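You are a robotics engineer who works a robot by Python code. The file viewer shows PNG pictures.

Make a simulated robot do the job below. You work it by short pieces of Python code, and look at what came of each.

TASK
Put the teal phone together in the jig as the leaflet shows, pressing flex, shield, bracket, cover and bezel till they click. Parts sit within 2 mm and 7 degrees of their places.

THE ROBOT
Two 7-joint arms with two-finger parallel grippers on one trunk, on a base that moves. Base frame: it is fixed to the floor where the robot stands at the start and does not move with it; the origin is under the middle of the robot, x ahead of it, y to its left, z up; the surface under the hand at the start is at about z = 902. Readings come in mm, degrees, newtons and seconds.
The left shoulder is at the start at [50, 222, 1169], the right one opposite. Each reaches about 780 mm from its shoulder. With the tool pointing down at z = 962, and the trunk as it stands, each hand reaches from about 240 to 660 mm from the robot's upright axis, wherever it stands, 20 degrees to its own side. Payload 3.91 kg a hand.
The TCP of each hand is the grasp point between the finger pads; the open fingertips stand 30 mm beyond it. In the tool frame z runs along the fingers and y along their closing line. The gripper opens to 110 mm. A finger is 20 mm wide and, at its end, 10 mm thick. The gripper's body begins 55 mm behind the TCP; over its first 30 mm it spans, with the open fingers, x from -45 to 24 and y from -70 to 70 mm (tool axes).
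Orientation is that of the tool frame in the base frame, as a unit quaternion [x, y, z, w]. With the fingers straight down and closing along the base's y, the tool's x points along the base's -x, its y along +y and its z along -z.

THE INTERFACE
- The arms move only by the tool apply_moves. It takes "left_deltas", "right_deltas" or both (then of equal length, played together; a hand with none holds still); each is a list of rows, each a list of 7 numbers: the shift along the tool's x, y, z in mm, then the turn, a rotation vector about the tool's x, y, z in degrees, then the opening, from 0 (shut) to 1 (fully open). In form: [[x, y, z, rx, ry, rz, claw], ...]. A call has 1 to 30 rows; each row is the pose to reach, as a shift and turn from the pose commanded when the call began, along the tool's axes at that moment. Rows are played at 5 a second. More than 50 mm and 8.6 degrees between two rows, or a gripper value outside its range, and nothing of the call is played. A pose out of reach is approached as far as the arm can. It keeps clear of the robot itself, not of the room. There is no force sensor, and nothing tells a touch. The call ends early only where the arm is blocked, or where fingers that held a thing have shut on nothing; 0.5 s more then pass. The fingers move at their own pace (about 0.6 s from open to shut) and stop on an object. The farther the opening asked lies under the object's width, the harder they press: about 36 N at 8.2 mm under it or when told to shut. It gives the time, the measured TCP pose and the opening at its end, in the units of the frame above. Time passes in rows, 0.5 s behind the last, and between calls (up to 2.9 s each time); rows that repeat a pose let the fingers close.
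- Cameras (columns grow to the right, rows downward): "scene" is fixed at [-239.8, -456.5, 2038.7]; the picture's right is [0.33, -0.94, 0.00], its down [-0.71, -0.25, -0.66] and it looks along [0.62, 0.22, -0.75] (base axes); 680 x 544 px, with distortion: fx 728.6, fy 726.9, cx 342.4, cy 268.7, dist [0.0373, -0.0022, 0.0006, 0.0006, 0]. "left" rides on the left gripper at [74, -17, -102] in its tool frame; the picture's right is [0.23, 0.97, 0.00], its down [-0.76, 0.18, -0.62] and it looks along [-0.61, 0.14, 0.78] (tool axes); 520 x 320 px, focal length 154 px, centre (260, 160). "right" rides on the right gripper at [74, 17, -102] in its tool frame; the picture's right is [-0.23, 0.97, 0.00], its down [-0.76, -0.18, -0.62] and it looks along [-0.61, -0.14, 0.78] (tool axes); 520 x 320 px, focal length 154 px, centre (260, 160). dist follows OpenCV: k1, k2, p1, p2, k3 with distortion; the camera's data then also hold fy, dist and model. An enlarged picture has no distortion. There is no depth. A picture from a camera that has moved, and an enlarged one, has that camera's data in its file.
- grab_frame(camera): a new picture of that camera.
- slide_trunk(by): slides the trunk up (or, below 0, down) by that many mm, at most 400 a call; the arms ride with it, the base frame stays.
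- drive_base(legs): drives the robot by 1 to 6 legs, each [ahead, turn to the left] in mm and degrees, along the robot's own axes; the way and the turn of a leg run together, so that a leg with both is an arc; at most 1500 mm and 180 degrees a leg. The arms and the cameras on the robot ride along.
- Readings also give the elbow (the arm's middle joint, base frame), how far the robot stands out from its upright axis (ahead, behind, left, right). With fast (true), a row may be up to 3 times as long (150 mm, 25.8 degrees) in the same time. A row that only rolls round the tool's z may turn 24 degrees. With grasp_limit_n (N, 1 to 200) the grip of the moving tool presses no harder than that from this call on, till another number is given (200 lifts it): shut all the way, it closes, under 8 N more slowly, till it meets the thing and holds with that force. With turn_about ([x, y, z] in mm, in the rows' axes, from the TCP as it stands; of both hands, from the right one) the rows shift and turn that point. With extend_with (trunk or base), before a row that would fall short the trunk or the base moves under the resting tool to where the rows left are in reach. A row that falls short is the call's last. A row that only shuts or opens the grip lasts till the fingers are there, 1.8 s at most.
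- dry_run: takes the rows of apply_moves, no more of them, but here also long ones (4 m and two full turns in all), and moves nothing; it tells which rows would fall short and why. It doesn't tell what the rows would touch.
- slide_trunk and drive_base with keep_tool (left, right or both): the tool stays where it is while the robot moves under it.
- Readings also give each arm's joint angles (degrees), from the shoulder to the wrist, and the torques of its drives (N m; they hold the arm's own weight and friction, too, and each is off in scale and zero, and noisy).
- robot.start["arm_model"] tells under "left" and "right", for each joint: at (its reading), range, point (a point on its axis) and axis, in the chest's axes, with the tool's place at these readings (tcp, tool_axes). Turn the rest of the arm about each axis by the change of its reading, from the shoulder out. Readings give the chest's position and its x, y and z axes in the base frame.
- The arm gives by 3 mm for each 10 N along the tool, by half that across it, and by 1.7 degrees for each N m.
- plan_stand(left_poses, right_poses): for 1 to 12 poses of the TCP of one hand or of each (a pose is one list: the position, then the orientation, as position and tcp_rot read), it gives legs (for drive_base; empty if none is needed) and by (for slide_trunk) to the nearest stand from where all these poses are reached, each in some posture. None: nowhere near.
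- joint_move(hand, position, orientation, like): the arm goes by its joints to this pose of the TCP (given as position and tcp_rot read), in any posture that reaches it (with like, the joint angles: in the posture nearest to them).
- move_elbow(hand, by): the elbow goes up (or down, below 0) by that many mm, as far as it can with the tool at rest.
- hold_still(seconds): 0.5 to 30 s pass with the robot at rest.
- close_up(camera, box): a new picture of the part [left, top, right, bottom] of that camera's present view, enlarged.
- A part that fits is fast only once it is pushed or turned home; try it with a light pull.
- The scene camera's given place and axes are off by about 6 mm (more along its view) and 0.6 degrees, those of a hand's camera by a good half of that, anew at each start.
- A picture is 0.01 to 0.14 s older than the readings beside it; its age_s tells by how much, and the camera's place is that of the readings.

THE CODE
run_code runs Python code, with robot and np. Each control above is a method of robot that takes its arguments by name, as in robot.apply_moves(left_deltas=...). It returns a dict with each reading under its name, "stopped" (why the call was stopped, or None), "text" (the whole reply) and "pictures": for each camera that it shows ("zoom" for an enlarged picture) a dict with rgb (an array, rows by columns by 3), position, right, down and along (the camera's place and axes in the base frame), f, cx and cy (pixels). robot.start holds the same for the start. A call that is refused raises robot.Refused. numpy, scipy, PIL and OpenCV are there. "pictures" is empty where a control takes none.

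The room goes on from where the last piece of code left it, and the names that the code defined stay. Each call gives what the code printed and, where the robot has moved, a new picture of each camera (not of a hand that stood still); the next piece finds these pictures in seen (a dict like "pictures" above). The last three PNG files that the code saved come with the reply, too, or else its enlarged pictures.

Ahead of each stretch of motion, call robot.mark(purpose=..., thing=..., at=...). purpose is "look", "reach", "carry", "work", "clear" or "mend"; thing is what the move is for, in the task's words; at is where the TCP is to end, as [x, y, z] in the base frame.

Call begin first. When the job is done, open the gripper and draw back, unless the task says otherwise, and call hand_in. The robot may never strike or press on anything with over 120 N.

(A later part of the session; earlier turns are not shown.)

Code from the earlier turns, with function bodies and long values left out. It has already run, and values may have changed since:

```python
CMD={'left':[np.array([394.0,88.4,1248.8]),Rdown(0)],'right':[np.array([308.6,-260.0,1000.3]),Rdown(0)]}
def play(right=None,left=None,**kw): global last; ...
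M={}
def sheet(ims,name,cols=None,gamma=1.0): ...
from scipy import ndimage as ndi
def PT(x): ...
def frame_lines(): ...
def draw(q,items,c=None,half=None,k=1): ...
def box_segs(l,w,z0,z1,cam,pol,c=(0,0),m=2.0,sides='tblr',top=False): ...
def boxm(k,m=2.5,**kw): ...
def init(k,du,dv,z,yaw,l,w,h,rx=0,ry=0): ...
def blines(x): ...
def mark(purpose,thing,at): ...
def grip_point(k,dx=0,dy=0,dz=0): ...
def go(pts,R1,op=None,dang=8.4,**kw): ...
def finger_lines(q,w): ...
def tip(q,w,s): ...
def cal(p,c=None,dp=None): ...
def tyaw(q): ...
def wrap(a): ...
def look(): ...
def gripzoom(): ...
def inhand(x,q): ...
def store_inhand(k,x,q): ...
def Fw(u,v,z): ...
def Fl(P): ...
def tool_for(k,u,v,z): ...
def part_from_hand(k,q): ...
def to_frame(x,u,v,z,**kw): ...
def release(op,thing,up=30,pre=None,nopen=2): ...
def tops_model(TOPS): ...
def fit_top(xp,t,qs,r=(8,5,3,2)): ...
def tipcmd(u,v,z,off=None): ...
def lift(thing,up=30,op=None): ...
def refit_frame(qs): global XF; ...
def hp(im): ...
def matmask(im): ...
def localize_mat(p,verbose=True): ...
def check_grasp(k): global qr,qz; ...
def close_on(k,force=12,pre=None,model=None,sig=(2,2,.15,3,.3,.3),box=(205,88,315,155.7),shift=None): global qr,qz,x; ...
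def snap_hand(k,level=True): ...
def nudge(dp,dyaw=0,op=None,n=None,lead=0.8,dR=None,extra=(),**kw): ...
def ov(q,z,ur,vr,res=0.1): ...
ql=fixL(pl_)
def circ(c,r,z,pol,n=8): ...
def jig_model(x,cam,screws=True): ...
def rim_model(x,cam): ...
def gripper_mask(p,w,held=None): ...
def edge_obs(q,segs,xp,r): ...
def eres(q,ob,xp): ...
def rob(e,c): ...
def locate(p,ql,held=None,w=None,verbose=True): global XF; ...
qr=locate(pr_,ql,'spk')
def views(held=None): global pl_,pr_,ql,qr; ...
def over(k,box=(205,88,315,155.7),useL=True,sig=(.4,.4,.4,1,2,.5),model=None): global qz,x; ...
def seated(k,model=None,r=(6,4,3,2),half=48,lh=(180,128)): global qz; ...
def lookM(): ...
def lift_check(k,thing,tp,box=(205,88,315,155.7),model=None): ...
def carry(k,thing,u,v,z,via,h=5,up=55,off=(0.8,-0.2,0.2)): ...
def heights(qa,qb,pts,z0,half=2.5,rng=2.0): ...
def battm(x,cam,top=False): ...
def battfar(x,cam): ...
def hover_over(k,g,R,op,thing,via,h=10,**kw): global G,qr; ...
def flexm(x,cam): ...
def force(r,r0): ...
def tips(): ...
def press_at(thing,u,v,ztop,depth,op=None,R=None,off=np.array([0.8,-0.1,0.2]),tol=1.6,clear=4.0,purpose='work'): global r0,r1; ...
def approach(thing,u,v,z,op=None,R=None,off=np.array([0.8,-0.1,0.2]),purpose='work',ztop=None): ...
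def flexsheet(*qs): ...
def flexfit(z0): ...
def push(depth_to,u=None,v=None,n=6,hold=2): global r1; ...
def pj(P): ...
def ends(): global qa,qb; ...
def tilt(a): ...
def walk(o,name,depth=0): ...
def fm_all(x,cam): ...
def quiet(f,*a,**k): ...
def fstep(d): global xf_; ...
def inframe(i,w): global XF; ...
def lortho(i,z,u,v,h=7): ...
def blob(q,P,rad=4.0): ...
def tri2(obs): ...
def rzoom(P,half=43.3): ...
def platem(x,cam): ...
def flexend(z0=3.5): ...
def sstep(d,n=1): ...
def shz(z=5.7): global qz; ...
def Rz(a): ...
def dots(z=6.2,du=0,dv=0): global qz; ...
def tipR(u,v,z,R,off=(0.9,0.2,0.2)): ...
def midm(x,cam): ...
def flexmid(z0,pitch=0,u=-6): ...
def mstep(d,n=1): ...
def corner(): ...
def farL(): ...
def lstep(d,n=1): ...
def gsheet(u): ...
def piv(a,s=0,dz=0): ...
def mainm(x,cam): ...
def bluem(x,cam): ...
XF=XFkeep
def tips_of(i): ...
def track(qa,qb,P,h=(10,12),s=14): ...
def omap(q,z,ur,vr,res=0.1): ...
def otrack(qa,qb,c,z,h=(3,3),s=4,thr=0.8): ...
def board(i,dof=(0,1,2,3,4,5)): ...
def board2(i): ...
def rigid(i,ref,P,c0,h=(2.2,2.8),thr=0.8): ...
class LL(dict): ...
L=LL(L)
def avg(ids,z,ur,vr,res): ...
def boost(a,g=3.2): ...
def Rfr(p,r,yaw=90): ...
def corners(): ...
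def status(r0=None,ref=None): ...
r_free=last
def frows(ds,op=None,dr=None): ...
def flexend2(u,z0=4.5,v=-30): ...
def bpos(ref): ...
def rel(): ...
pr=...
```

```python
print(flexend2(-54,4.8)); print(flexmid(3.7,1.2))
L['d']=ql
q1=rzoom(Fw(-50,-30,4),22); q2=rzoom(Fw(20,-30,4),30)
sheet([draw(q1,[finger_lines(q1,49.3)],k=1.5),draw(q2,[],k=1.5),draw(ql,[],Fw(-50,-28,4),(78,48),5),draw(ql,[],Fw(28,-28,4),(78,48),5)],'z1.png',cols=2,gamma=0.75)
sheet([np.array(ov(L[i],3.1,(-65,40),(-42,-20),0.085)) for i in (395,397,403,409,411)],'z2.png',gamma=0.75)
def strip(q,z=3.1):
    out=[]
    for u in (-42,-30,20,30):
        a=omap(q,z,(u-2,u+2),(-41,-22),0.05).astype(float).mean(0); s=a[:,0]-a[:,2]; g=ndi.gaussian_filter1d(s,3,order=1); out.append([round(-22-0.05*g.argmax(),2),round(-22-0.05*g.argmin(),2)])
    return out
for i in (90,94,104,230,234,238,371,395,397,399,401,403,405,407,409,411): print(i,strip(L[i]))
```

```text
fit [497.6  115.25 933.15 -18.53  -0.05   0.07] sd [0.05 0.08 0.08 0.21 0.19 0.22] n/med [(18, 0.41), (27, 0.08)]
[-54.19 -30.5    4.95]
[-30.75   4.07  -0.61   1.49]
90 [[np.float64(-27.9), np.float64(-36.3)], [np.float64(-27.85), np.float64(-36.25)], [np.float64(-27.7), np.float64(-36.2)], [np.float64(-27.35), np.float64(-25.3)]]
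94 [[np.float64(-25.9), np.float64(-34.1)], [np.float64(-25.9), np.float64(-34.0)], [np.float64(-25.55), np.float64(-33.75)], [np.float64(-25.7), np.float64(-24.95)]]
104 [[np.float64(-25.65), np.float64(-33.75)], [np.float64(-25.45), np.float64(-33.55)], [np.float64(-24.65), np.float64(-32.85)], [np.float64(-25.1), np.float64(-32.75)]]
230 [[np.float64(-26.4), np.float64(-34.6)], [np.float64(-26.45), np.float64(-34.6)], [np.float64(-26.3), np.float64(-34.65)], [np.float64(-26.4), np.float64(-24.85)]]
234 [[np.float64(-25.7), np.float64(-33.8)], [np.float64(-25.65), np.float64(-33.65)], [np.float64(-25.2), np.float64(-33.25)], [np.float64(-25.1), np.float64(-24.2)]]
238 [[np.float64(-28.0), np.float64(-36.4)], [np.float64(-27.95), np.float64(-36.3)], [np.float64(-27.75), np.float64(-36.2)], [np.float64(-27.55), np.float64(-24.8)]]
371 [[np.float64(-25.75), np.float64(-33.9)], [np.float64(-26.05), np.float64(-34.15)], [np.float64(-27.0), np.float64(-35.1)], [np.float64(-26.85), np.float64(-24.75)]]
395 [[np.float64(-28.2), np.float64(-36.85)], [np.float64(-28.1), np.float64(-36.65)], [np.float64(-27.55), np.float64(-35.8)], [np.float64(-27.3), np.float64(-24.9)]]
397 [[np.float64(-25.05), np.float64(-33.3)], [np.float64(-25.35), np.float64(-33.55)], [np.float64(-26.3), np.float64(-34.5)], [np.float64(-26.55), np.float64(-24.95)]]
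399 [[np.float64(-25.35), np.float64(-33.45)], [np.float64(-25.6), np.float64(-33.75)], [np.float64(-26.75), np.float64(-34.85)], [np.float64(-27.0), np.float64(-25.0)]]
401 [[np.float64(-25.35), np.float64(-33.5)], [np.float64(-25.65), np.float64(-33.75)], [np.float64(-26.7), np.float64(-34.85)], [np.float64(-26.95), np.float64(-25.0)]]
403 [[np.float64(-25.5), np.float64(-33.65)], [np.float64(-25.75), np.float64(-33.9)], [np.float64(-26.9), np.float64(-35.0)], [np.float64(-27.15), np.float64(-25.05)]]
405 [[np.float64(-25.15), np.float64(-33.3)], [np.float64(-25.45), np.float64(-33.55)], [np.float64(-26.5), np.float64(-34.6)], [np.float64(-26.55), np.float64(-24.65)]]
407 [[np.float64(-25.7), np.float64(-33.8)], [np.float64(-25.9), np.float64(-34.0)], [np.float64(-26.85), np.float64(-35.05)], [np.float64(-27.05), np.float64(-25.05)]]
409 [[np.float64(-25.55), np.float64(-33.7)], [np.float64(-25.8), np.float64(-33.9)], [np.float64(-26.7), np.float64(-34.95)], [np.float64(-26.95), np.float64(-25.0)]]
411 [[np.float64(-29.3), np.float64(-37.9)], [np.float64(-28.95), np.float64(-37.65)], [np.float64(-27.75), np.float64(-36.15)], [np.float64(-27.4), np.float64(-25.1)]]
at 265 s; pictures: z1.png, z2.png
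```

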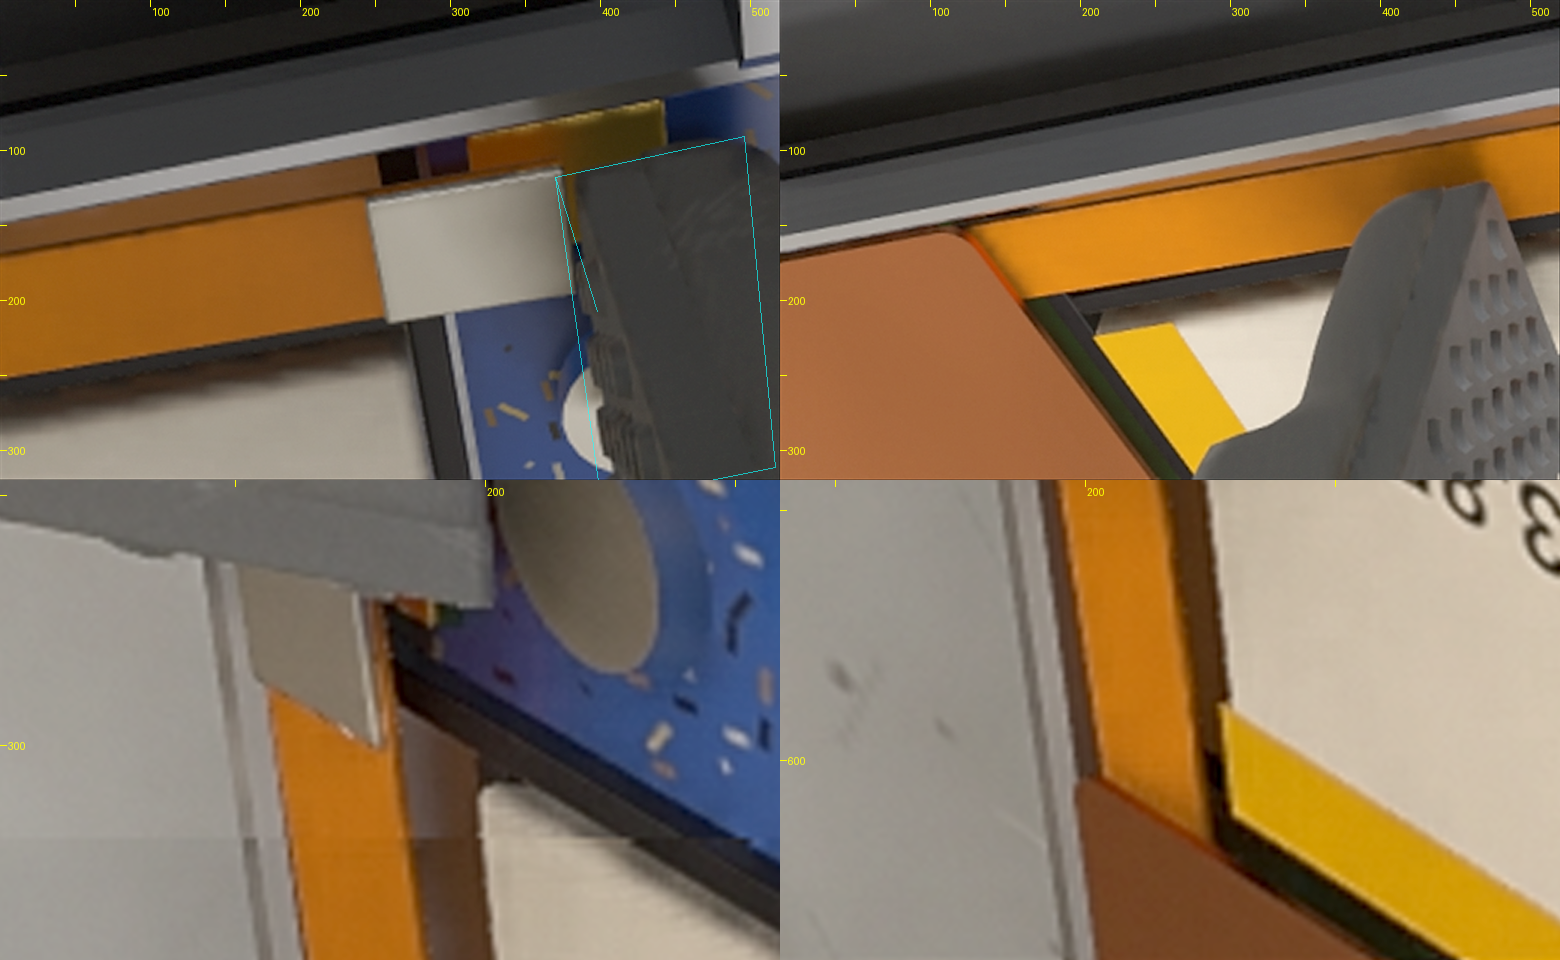

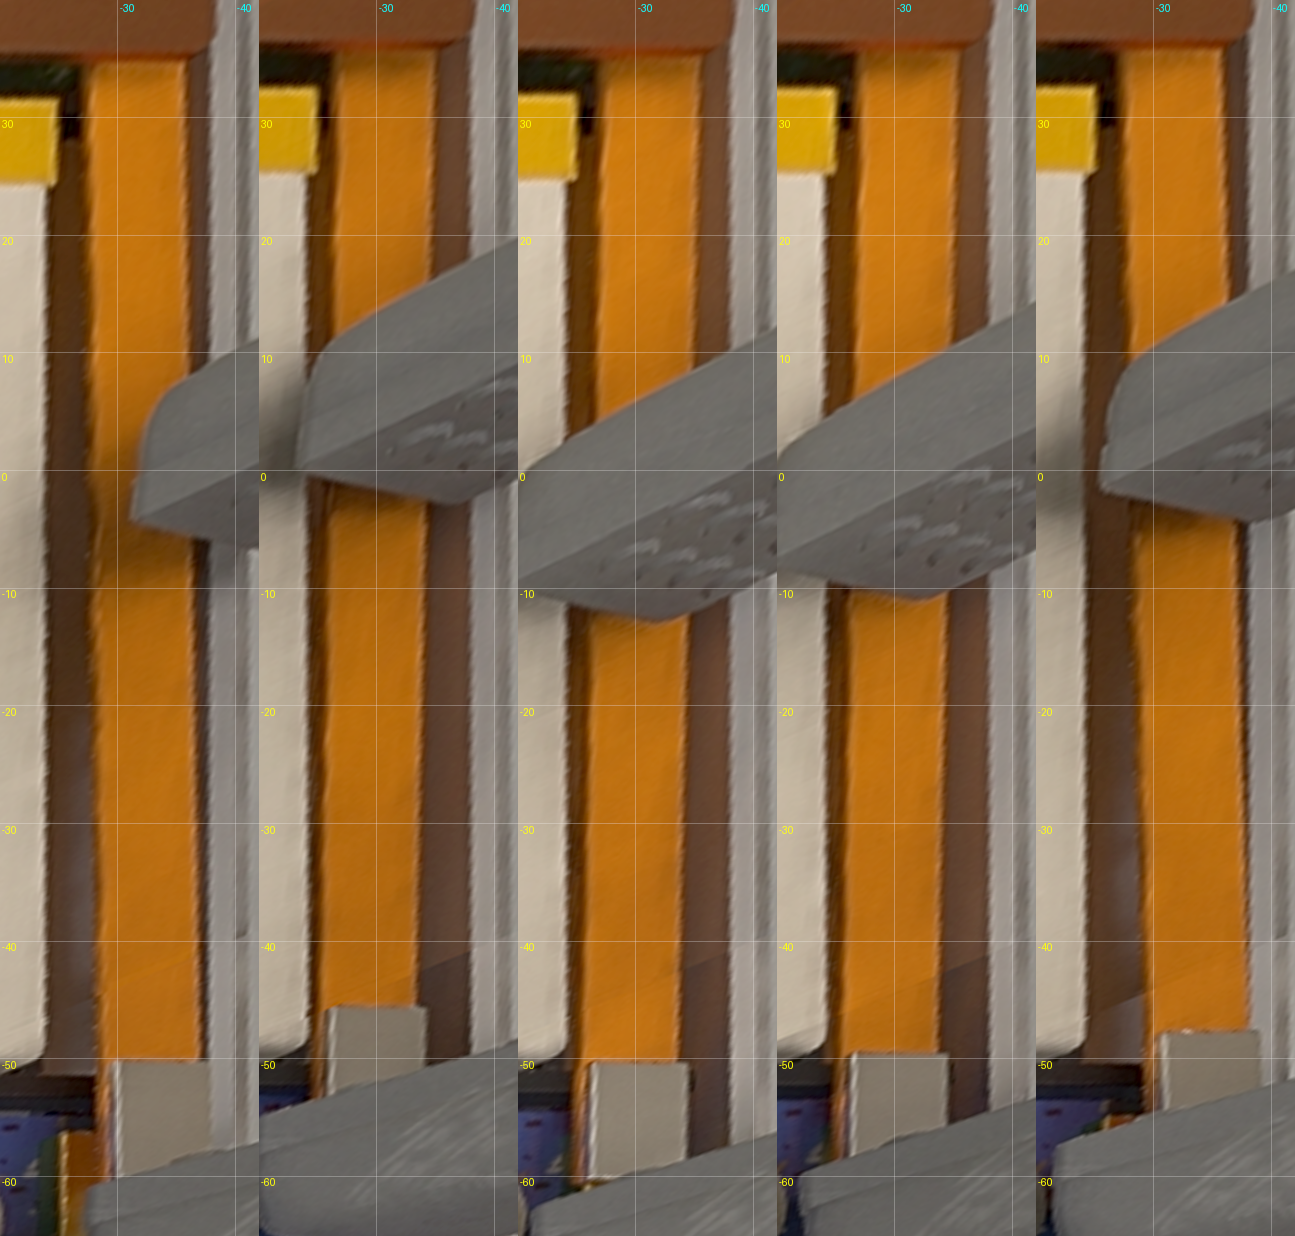

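```python
pr=frows([(0.6,0,-0.3),(1.1,0,-0.6)])
mark('mend','flex',pr[-1][0]); play(right=pr); status(r_free); print(flexend2(-53.5,4.7)); rel(); print(np.array(strip(ql)).ravel())
```

```text
right t 265.2 pos [515.  109.6 965.2] cmd [517.05 109.83 963.9 ] yaw 70.88 (cmd 70.79) tilt [ 6.58 10.17] w 50.5 stop None
   q [93.2, 0.6, -96.3, 97.4, 83.9, -74.3, 29.4] tau [10.8, 1.87, 5.54, -0.87, -0.54, -0.12, -0.02] elb [518.7, -208.8, 1183.8]
located [(91, 0.13), (44, 0.21), (83, 0.14), (8, 0.06)] tool [516.48 109.91 964.78] yaw 70.87 - cmd [-0.57  0.08  0.87] frame in jig [0.35 0.17] 0.13
tips [-33.04 -23.2    7.27] corners [[-58.1, -32.7, 3.6], [-7.7, -32.7, 6.3]] w 50.5
force in frame [ 2.79  0.7  -0.87]
flex plate [nan nan] board far [ 0.68 -0.  ] jig [0.37 0.07] shield [ 0.87 -0.01]
 fit [498.41 115.32 932.75 -18.92   0.11   0.46] sd [0.05 0.09 0.1  0.23 0.19 0.27] n/med [(14, 0.14), (26, 0.28)]
[-53.42 -30.2    4.55]
frame [ 0.87 -0.01] main [1.12 0.1 ] sub [ 0.29 -0.64] flex [ 3.45 -2.97]
[-28.4  -37.1  -28.15 -36.85 -27.45 -35.85 -27.3  -25.1 ]
at 265 s; pictures: scene, z1.png, z2.png
```

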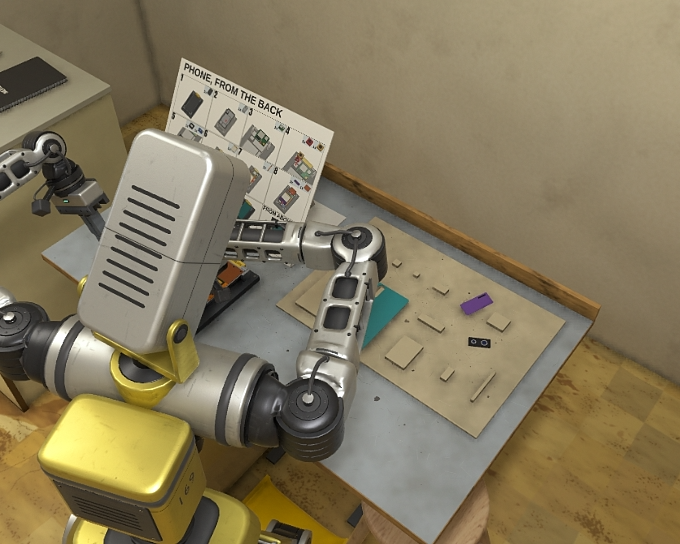

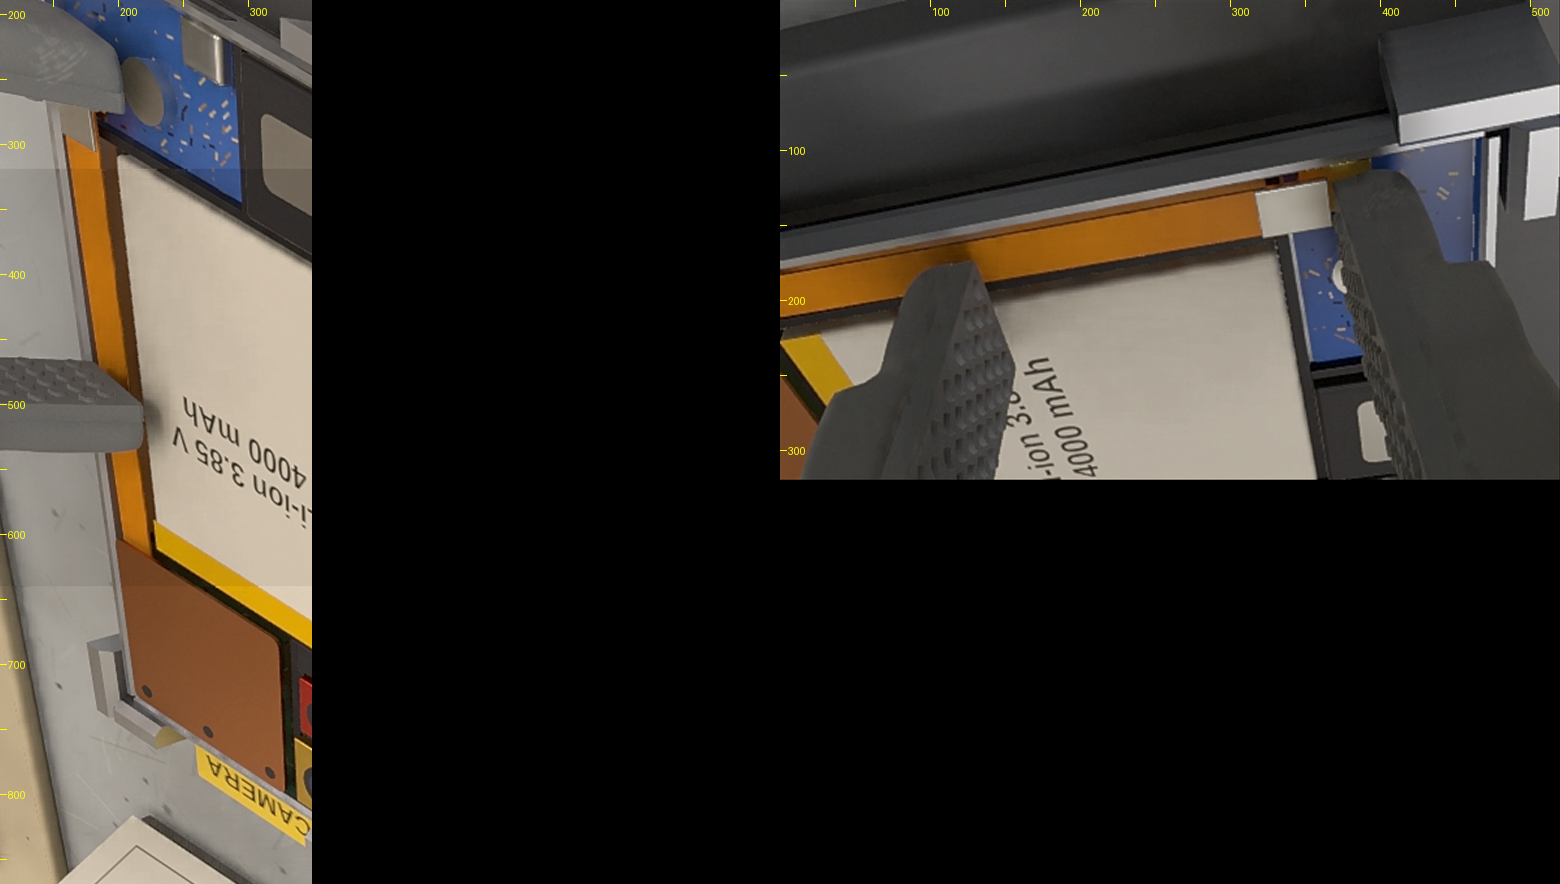

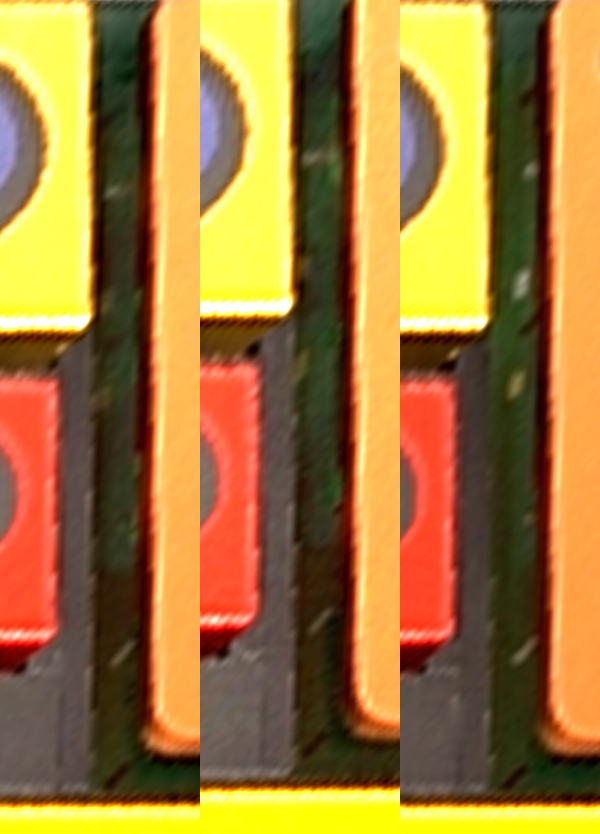

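```python
L['e']=ql
pr=frows([(0.4,0,-0.9,0),(1.25,0,-1.7,1.3),(2.1,0,-2.9,2.7),(2.2,0,-4.3,2.8),(2.2,0,-5.5,2.8)])
mark('work','flex',pr[2][0]); play(right=pr); status(r_free); print(flexend2(-53,2.7)); rel(); print(np.array(strip(ql)).ravel()); print(bpos('e'))
```

```text
right t 266.3 pos [519.9 109.2 961.4] cmd [519.13 109.11 958.4 ] yaw 70.88 (cmd 70.79) tilt [ 4.45 11.42] w 50.3 stop None
   q [91.9, 1.7, -95.6, 96.3, 85.2, -73.5, 27.1] tau [9.36, 0.34, 3.29, 0.28, 0.08, -0.09, 0.07] elb [519.2, -215.5, 1177.1]
located [(90, 0.14), (51, 0.17), (75, 0.32), (8, 0.06)] tool [520.74 108.66 962.58] yaw 70.86 - cmd [ 1.6  -0.45  4.18] frame in jig [0.36 0.07] 0.13
tips [-29.86 -22.67   5.08] corners [[-55.0, -32.2, 2.4], [-4.7, -32.2, 2.9]] w 50.3
force in frame [-0.13 -0.29 -5.76]
flex plate [nan nan] board far [1.82 0.08] jig [0.36 0.03] shield [0.83 0.08]
 fit [498.96 115.6  931.66 -18.81   0.1   -0.19] sd [1.89 0.65 0.1  0.2  0.2  0.25] n/med [(23, 0.56), (13, 0.1)]
[-53.   -29.66   3.46]
frame [0.83 0.08] main [0.7  0.13] sub [ 0.65 -0.69] flex [nan nan]
[-26.1  -34.35 -26.15 -34.25 -26.1  -34.15 -25.85 -24.8 ]
[array([-0.56,  0.22]), array([-0.39,  0.13]), array([-0.4 ,  0.04])]
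at 268 s; pictures: scene, right, z1.png, z2.png
```

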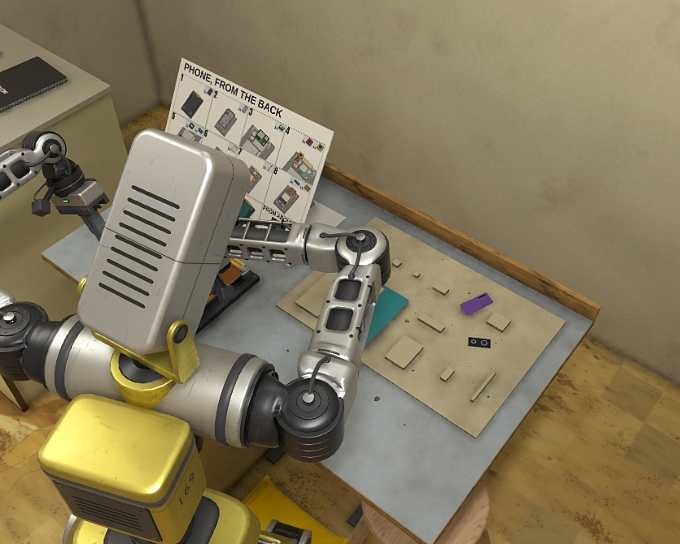

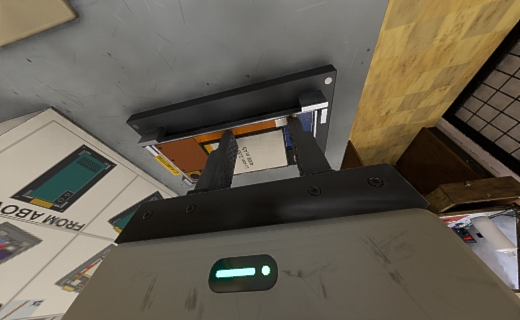

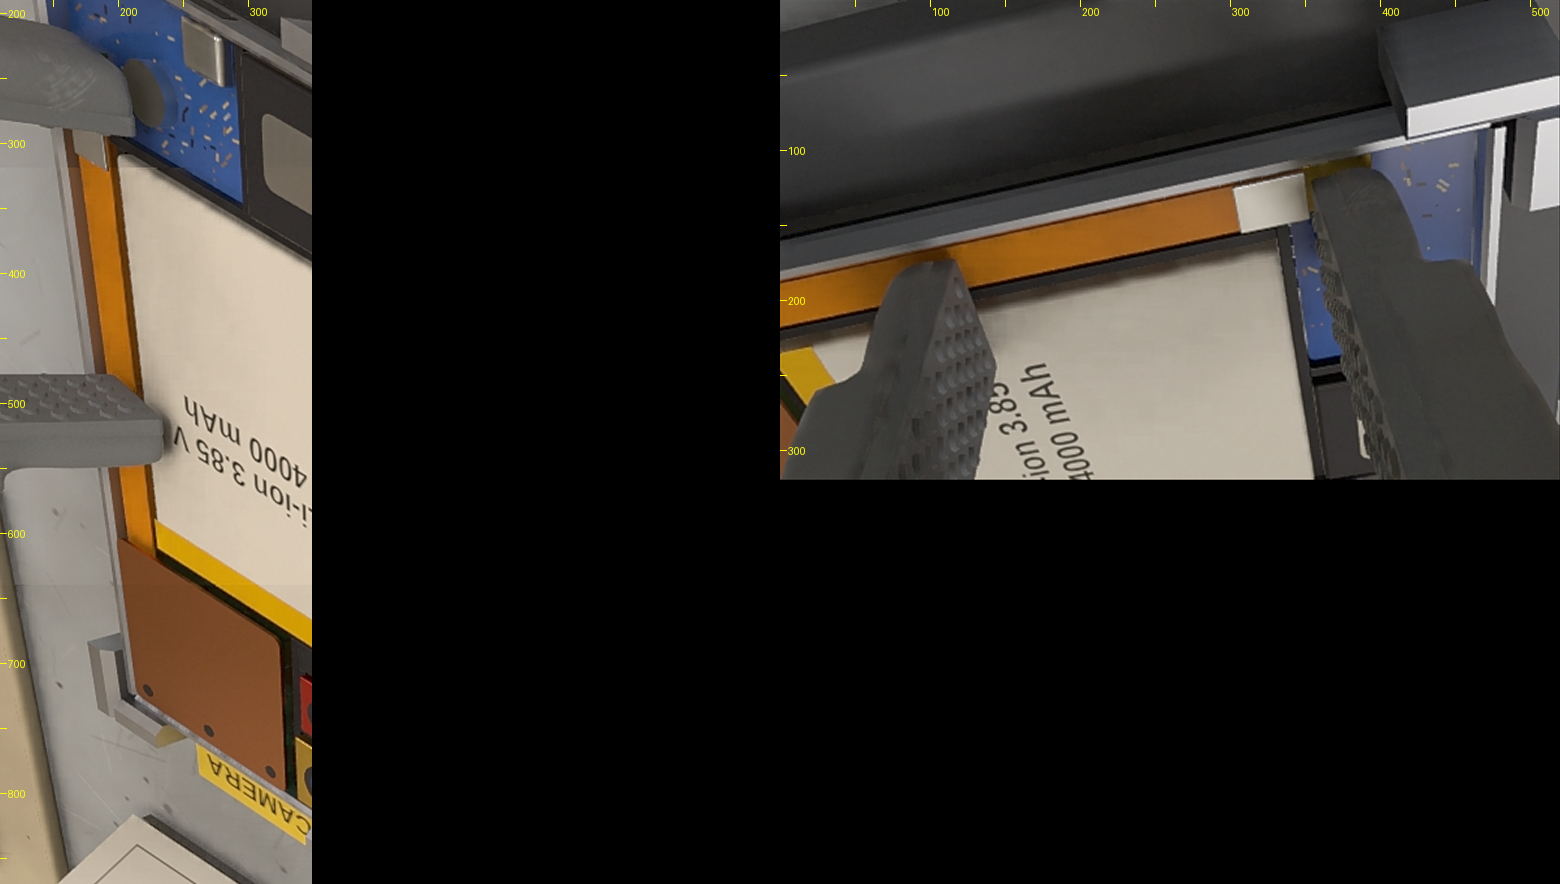

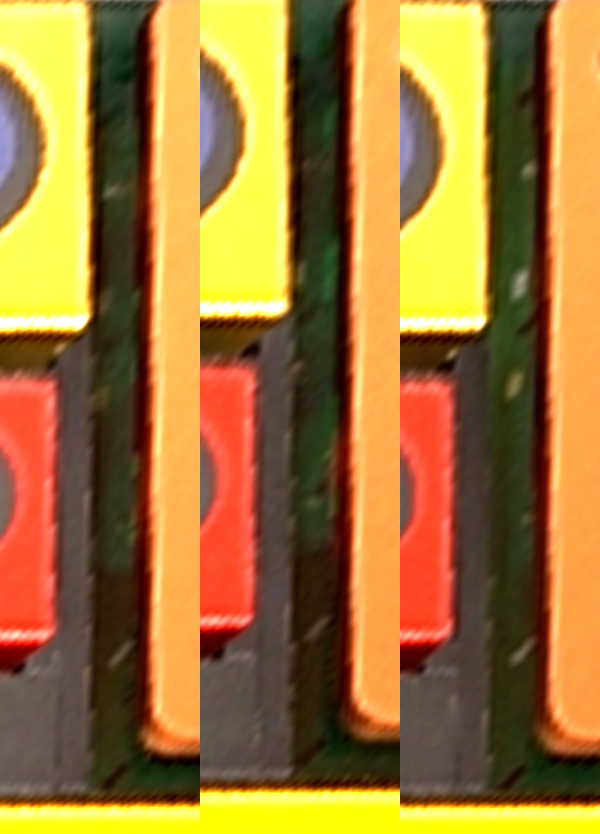

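```python
def fpos(q):
    # inner edge of the blue-end plate, seen by the left camera, for a flat flex
    a=omap(q,3.7,(-56,-40),(-32.5,-28.5),0.05).astype(float).mean(1); s=a[:,0]-a[:,2]; g=ndi.gaussian_filter1d(s,3,order=1); return -40-0.05*g.argmin()+44
def brief():
    quiet(views); RF=PT(XF)[0]; fr_=otrack(L[393],ql,(74.5,9),5.2); st=np.array(strip(ql))
    n=otrack(L[393],ql,(44.2,10.3),1.0,h=(1.3,0.9),s=2.5,thr=0.3)-fr_; f_=otrack(L[393],ql,(58.8,11.7),1.0,h=(1.3,0.5),s=2.5,thr=0.3)-fr_
    print('#',len(M)-1,'lag',(RF.T@(qr['tp']-CMD['right'][0])).round(2),'B',corners()[1].round(1),'A z %.1f'%corners()[0][2],'frame',fr_.round(2),'main near',n.round(2),'far',f_.round(2),'flex u %.2f'%fpos(ql),'v',st[[0,2],0])
for i in (397,399,401,403,405,407,409): print(i,round(fpos(L[i]),2),end='; ')
print(); brief()
pr=frows([(0.3,0,2.2,1.1),(0.3,0,4.2,2.2),(-0.7,0,4.2,2.2)])
mark('mend','flex',pr[-1][0]-4*PT(XF)[0][:,0]); quiet(play,right=pr); brief()
for _ in range(3):
    quiet(play,right=frows([(-1,0,0)])); brief()
```

```text
397 -1.75; 399 -2.05; 401 -3.8; 403 -6.5; 405 -7.7; 407 -5.8; 409 -5.75; 
# 418 lag [1.76 0.1  4.17] B [ -4.6 -32.2   2.9] A z 2.4 frame [0.88 0.01] main near [0.76 0.13] far [-3.21 -0.35] flex u -0.80 v [-26.1  -26.15]
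# 420 lag [ 2.9  -0.22  1.22] B [ -5.3 -32.7   3.2] A z 4.7 frame [ 0.79 -0.12] main near [0.56 0.23] far [0.65 0.09] flex u -1.50 v [-26.85 -26.65]
# 422 lag [ 2.54 -0.86  1.16] B [ -6.5 -33.4   3.2] A z 4.6 frame [ 0.82 -0.12] main near [0.77 0.02] far [0.68 0.09] flex u -2.70 v [-27.55 -27.2 ]
# 424 lag [ 3.13 -0.82  1.13] B [ -7.1 -33.3   3.2] A z 4.6 frame [ 0.82 -0.15] main near [0.55 0.22] far [0.67 0.11] flex u -3.05 v [-27.4 -27.2]
# 426 lag [ 2.95 -0.5   1.2 ] B [ -8.  -33.1   3.2] A z 4.7 frame [ 0.75 -0.17] main near [0.34 0.16] far [ 0.52 -0.01] flex u -4.25 v [-27.3 -27. ]
at 271 s; pictures: scene, 2967_zoom.png, 2968_zoom.png, 2969_zoom.png
```

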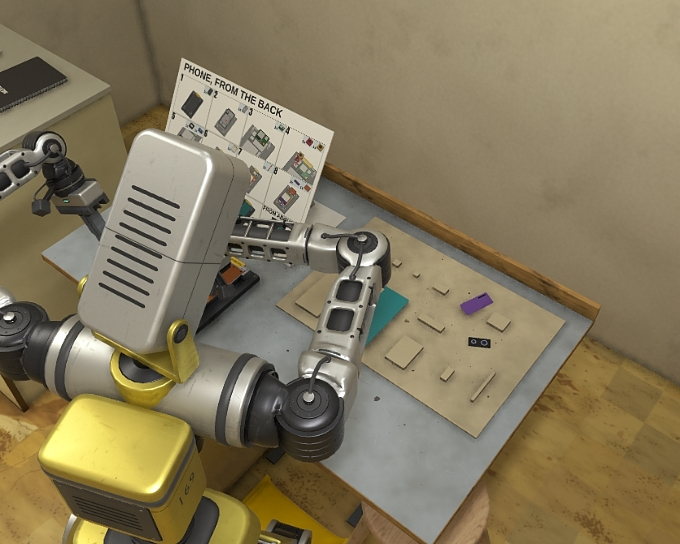

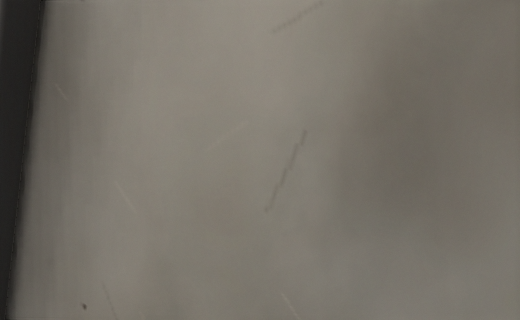

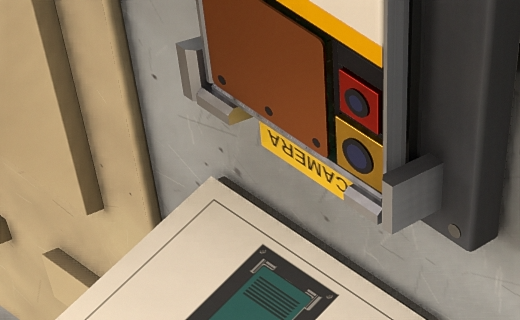

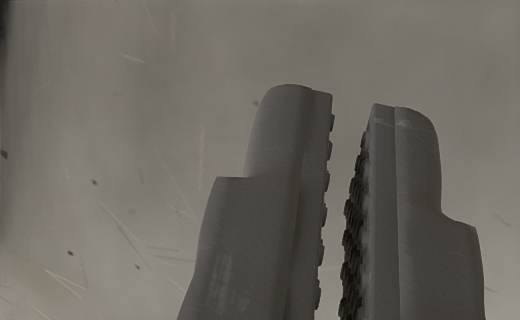

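```python
for d in ((-0.4,0.8,0),(-0.5,0.5,0)):
    quiet(play,right=frows([d])); brief()
    if fpos(ql)<-5.8: break
sheet([boost(avg(s,1.0,(32,82),(6,18),0.06)) for s in ((391,393),(len(M)-1,),(369,371))],'z2.png')
```

```text
# 428 lag [ 2.1  -0.78  1.15] B [ -9.3 -32.6   3.2] A z 4.7 frame [ 0.6  -0.17] main near [0.42 0.29] far [0.52 0.26] flex u -5.45 v [-26.75 -26.5 ]
# 430 lag [ 2.05 -0.89  1.22] B [ -9.8 -32.3   3.2] A z 4.7 frame [ 0.7  -0.13] main near [0.8  0.23] far [0.7  0.17] flex u -5.95 v [-26.35 -26.2 ]
Traceback (most recent call last):
  File "code225", line 4, in <module>
    sheet([boost(avg(s,1.0,(32,82),(6,18),0.06)) for s in ((391,393),(len(M)-1,),(369,371))],'z2.png')
                 ~~~^^^^^^^^^^^^^^^^^^^^^^^^^^^
  File "code207", line 1, in avg
    def avg(ids,z,ur,vr,res): return np.mean([omap(L[i],z,ur,vr,res).astype(float) for i in ids],0)
                                                   ~^^^
  File "code206", line 2, in __missing__
    def __missing__(s,i): s[i]=fixL(M['l%d'%(i+1)],False); return s[i]
                                    ~^^^^^^^^^^^^^
KeyError: 'l431'
at 272 s; pictures: scene, 2990_zoom.png, 2991_zoom.png, 2992_zoom.png
```

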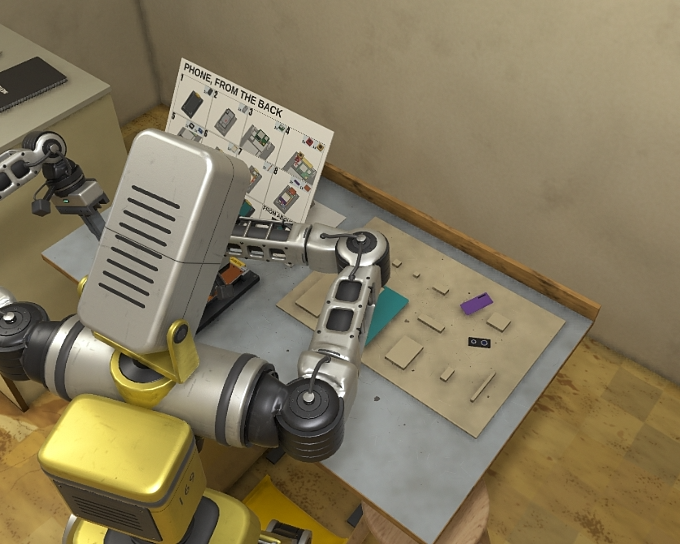

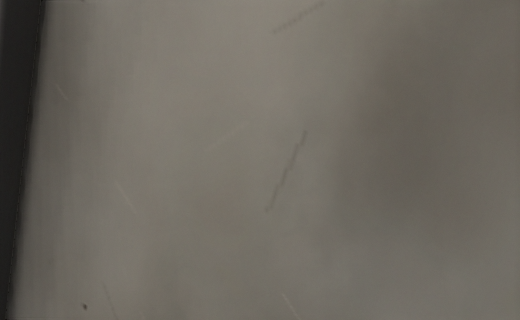

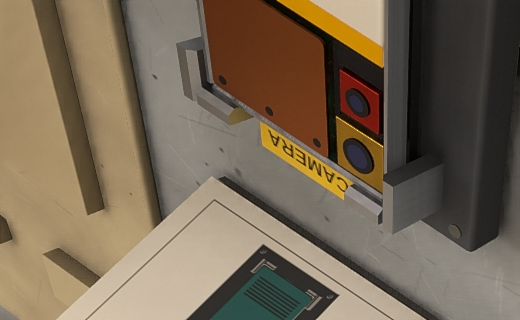

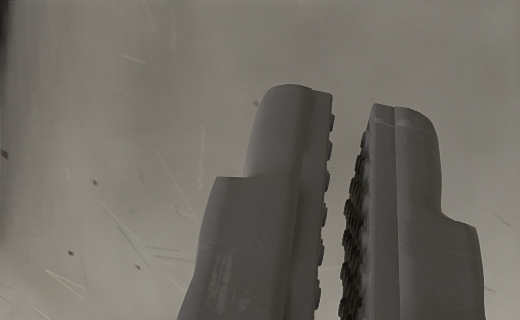

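```python
pr=frows([(1.2,-0.3,-0.5),(2.2,-0.3,-3)]); mark('work','flex',pr[0][0]); quiet(play,right=pr); brief()
quiet(play,right=frows([(0.7,0,-3),(1.4,0,-6),(1.4,0,-6)])); brief()
def bstrip(): sheet([boost(avg(s,1.0,(32,82),(6,18),0.06)) for s in ((391,393),(len(M)-2,),(369,371))]+[omap(ql,3.1,(-65,40),(-44,-19),0.126)],'z2.png')
bstrip()
```

```text
# 432 lag [-0.35 -0.33  4.3 ] B [-10.3 -31.9   3.2] A z 4.9 frame [ 0.6  -0.12] main near [0.46 0.49] far [nan nan] flex u -6.35 v [-26.   -25.85]
# 434 lag [-1.29 -0.49  9.68] B [-10.2 -31.8   2.7] A z 4.1 frame [0.59 0.27] main near [0.56 0.49] far [ 0.93 -0.06] flex u -6.25 v [-25.65 -25.3 ]
at 273 s; pictures: scene, z2.png
```

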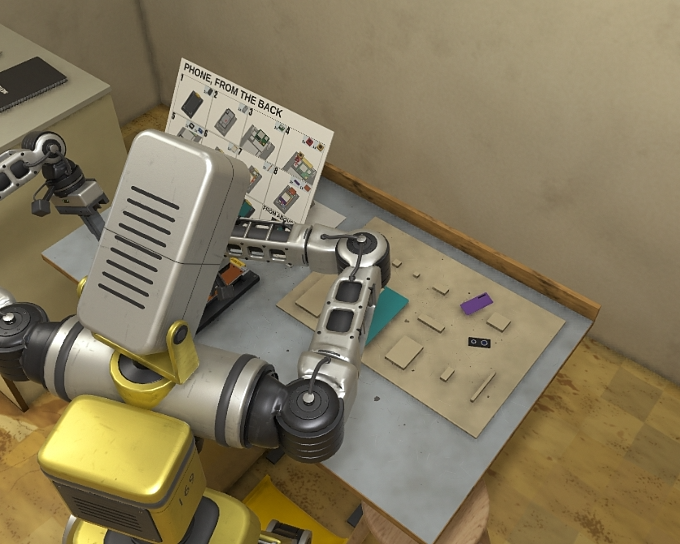

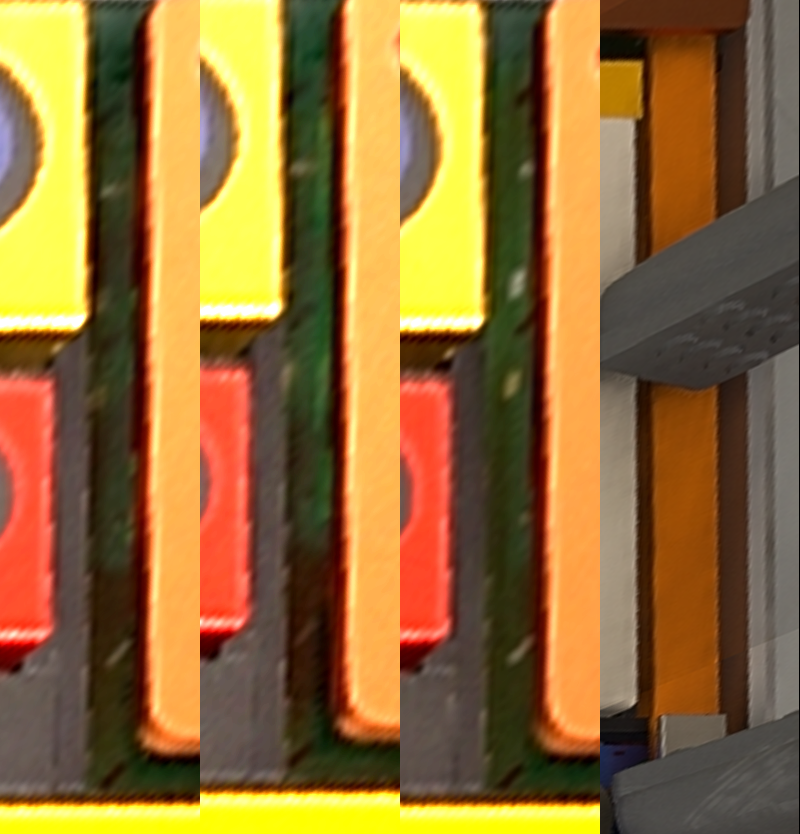

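```python
mark('clear','flex',CMD['right'][0]+[0,0,14])
quiet(play,right=frows([(-0.9,-0.1,4),(-1.7,-0.2,8),(-2.0,-0.2,9.3)])); brief()
quiet(play,right=frows([(0,0,1.2)])); brief()
quiet(play,right=frows([(0,0,1.2)])); brief()
quiet(play,right=frows([(0,0,2)])); brief(); bstrip()
```

```text
# 436 lag [ 1.63 -0.76  1.3 ] B [ -9.2 -32.7   3.5] A z 5.2 frame [ 0.94 -0.01] main near [0.74 0.32] far [0.78 0.39] flex u -5.75 v [-26.75 -26.35]
# 438 lag [ 1.64 -0.48  0.16] B [ -9.2 -32.5   3.5] A z 5.3 frame [0.81 0.05] main near [0.55 0.5 ] far [nan nan] flex u -6.10 v [-26.2 -26.2]
# 440 lag [ 1.66 -0.58 -0.47] B [ -9.2 -32.5   4.1] A z 5.9 frame [0.94 0.  ] main near [0.53 0.58] far [ 1.24 -0.17] flex u -6.05 v [-26.2  -26.25]
# 442 lag [ 1.65 -0.53 -1.37] B [ -9.2 -32.5   5.2] A z 7.0 frame [ 0.94 -0.01] main near [0.59 0.53] far [0.65 0.49] flex u -6.05 v [-26.25 -26.25]
at 276 s; pictures: scene, right, z2.png
```

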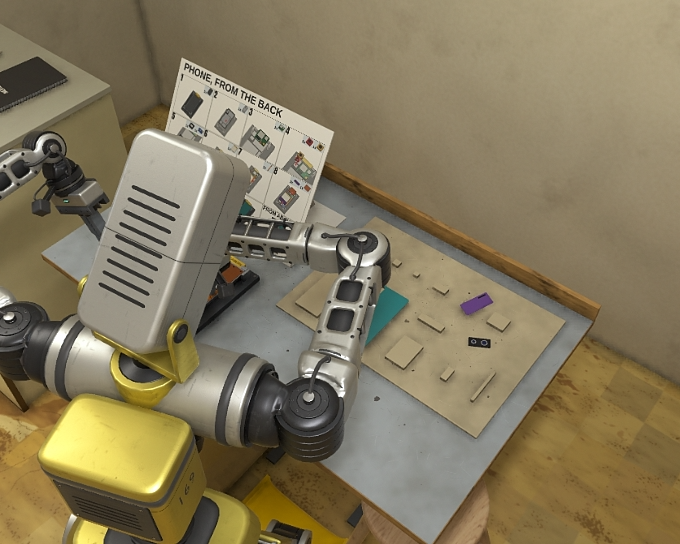

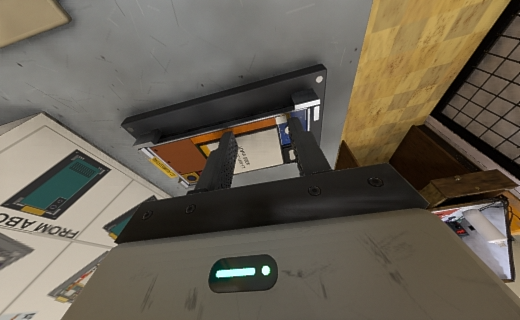

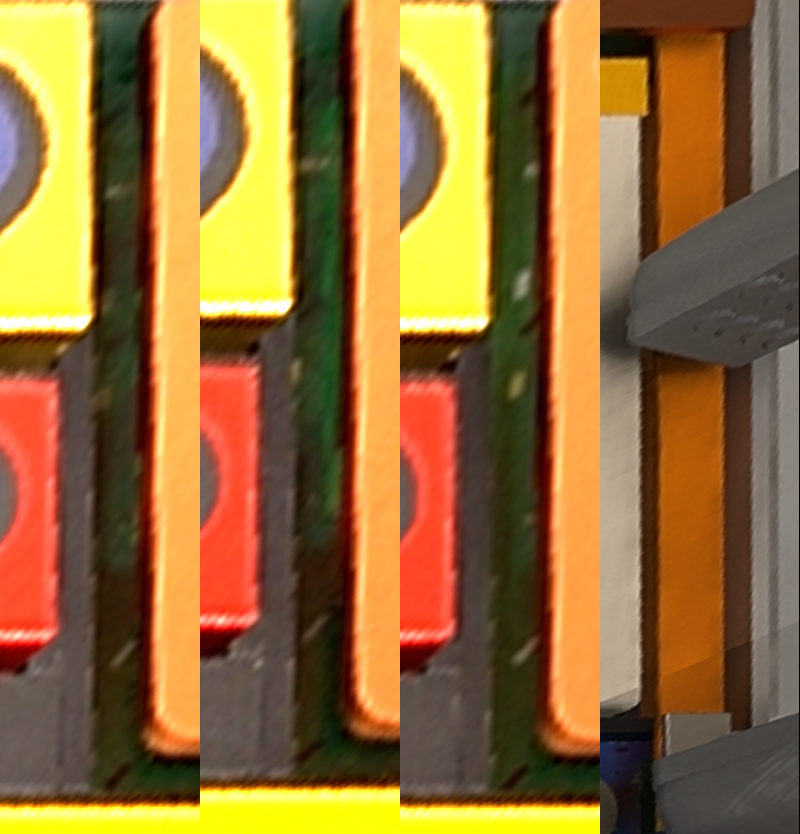

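```python
dz=962.3-CMD['right'][0][2]
pr=frows([(5,-0.3,0.5),(15,-0.8,0.8),(25,-1.2,0),(29,-1.3,dz+3),(29,-1.3,dz+1.2),(29,-1.3,dz)])
mark('work','flex',pr[-1][0]); quiet(play,right=pr); brief()
quiet(play,right=frows([(0,0.9,0),(0,1.8,0)])); brief(); bstrip()
```

```text
# 444 lag [1.12 0.13 1.7 ] B [ 19.3 -33.1   3.3] A z 5.0 frame [0.87 0.02] main near [0.79 0.56] far [ 1.24 -0.15] flex u -5.85 v [-25.45 -25.35]
# 446 lag [ 1.04 -1.14  1.51] B [ 19.4 -32.8   3.2] A z 4.8 frame [0.83 0.22] main near [0.99 0.58] far [nan nan] flex u -5.90 v [-25.3  -24.75]
at 278 s; pictures: scene, right, z2.png
```

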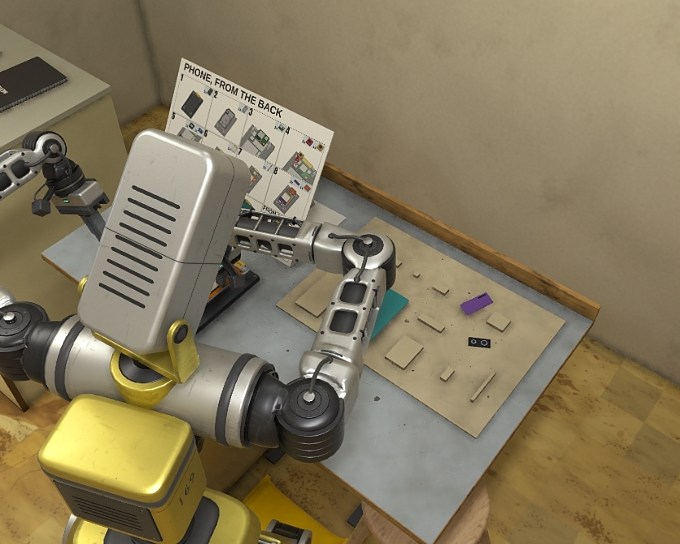

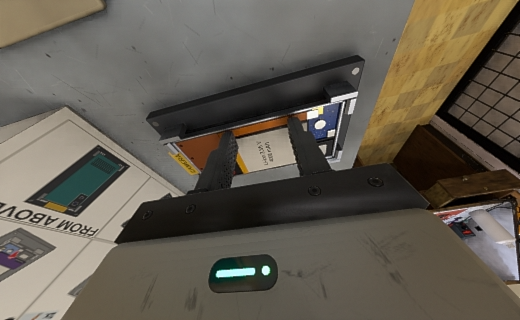

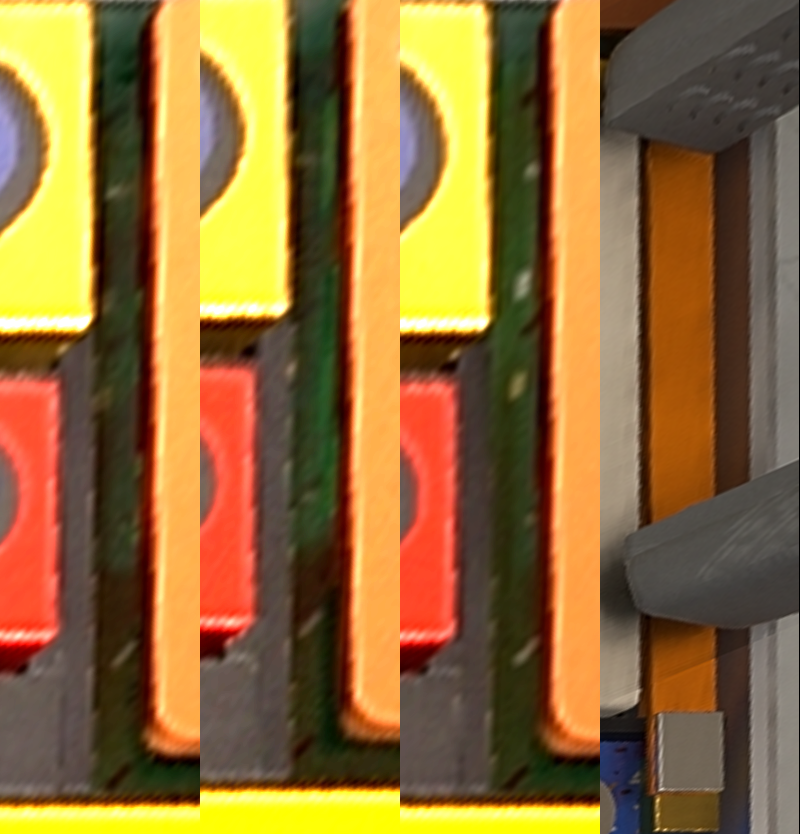

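```python
def fline(q,us):
    pts=[]
    for u in us:
        a=omap(q,3.1,(u-1.5,u+1.5),(-38,-30),0.05).astype(float).mean(0); s=a[:,0]+0.5*a[:,1]-a[:,2]; g=ndi.gaussian_filter1d(s,4,order=1); pts.append([u,-30-0.05*g.argmin()+4])
    return np.array(pts)
def bfit(q,ref):
    # in-plane pose of the main board from the specks seen beside the shield
    F_=[((44.9,10.5),(1.3,0.8)),((38.2,10.9),(1.0,0.8)),((38.1,-1.4),(0.55,1.4)),((38.5,-13.6),(0.7,0.9)),((39.2,-19.2),(0.5,1.4)),((72.2,10.7),(0.8,0.9))]
    return np.array([otrack(ref,q,c,1.0,h=h,s=1.3,thr=0.35) for c,h in F_])
for i in (441,443,445):
    print(i,fline(L[i],(-46,-42,-22,-15,-5,5,10,15))[:,1]); print(bfit(L[i],L[441]).T, otrack(L[441],L[i],(75,9),5.2),otrack(L[441],L[i],(-78,-36.5),5.4,h=(2,2),thr=0.5))
sheet([boost(avg((i,),1.0,(33,80),(-30,16),0.09),2.8) for i in (441,443,445)],'z1.png')
```

```text
441 [-30.55 -30.6  -30.5  -30.55 -30.6  -33.7  -26.4  -30.55]
[[-0.    0.   -0.   -0.   -0.01 -0.  ]
 [ 0.   -0.   -0.   -0.   -0.    0.  ]] [-0.  0.] [-0. -0.]
443 [-29.8  -29.8  -29.65 -29.7  -29.7  -29.6  -29.6  -29.6 ]
[[ 0.17  0.1  -0.03 -0.09 -0.11  0.17]
 [ 0.07  0.11 -0.31 -0.75  1.16 -0.08]] [-0.13  0.05] [0.04 0.02]
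445 [-29.5  -29.5  -29.3  -29.35 -29.3  -29.25 -29.2  -29.2 ]
[[ 0.28  0.33 -0.08 -0.12 -0.13  0.27]
 [ 0.28  0.27 -0.48 -0.52 -0.44  0.13]] [-0.17  0.26] [0.   0.22]
at 278 s; pictures: z1.png
```

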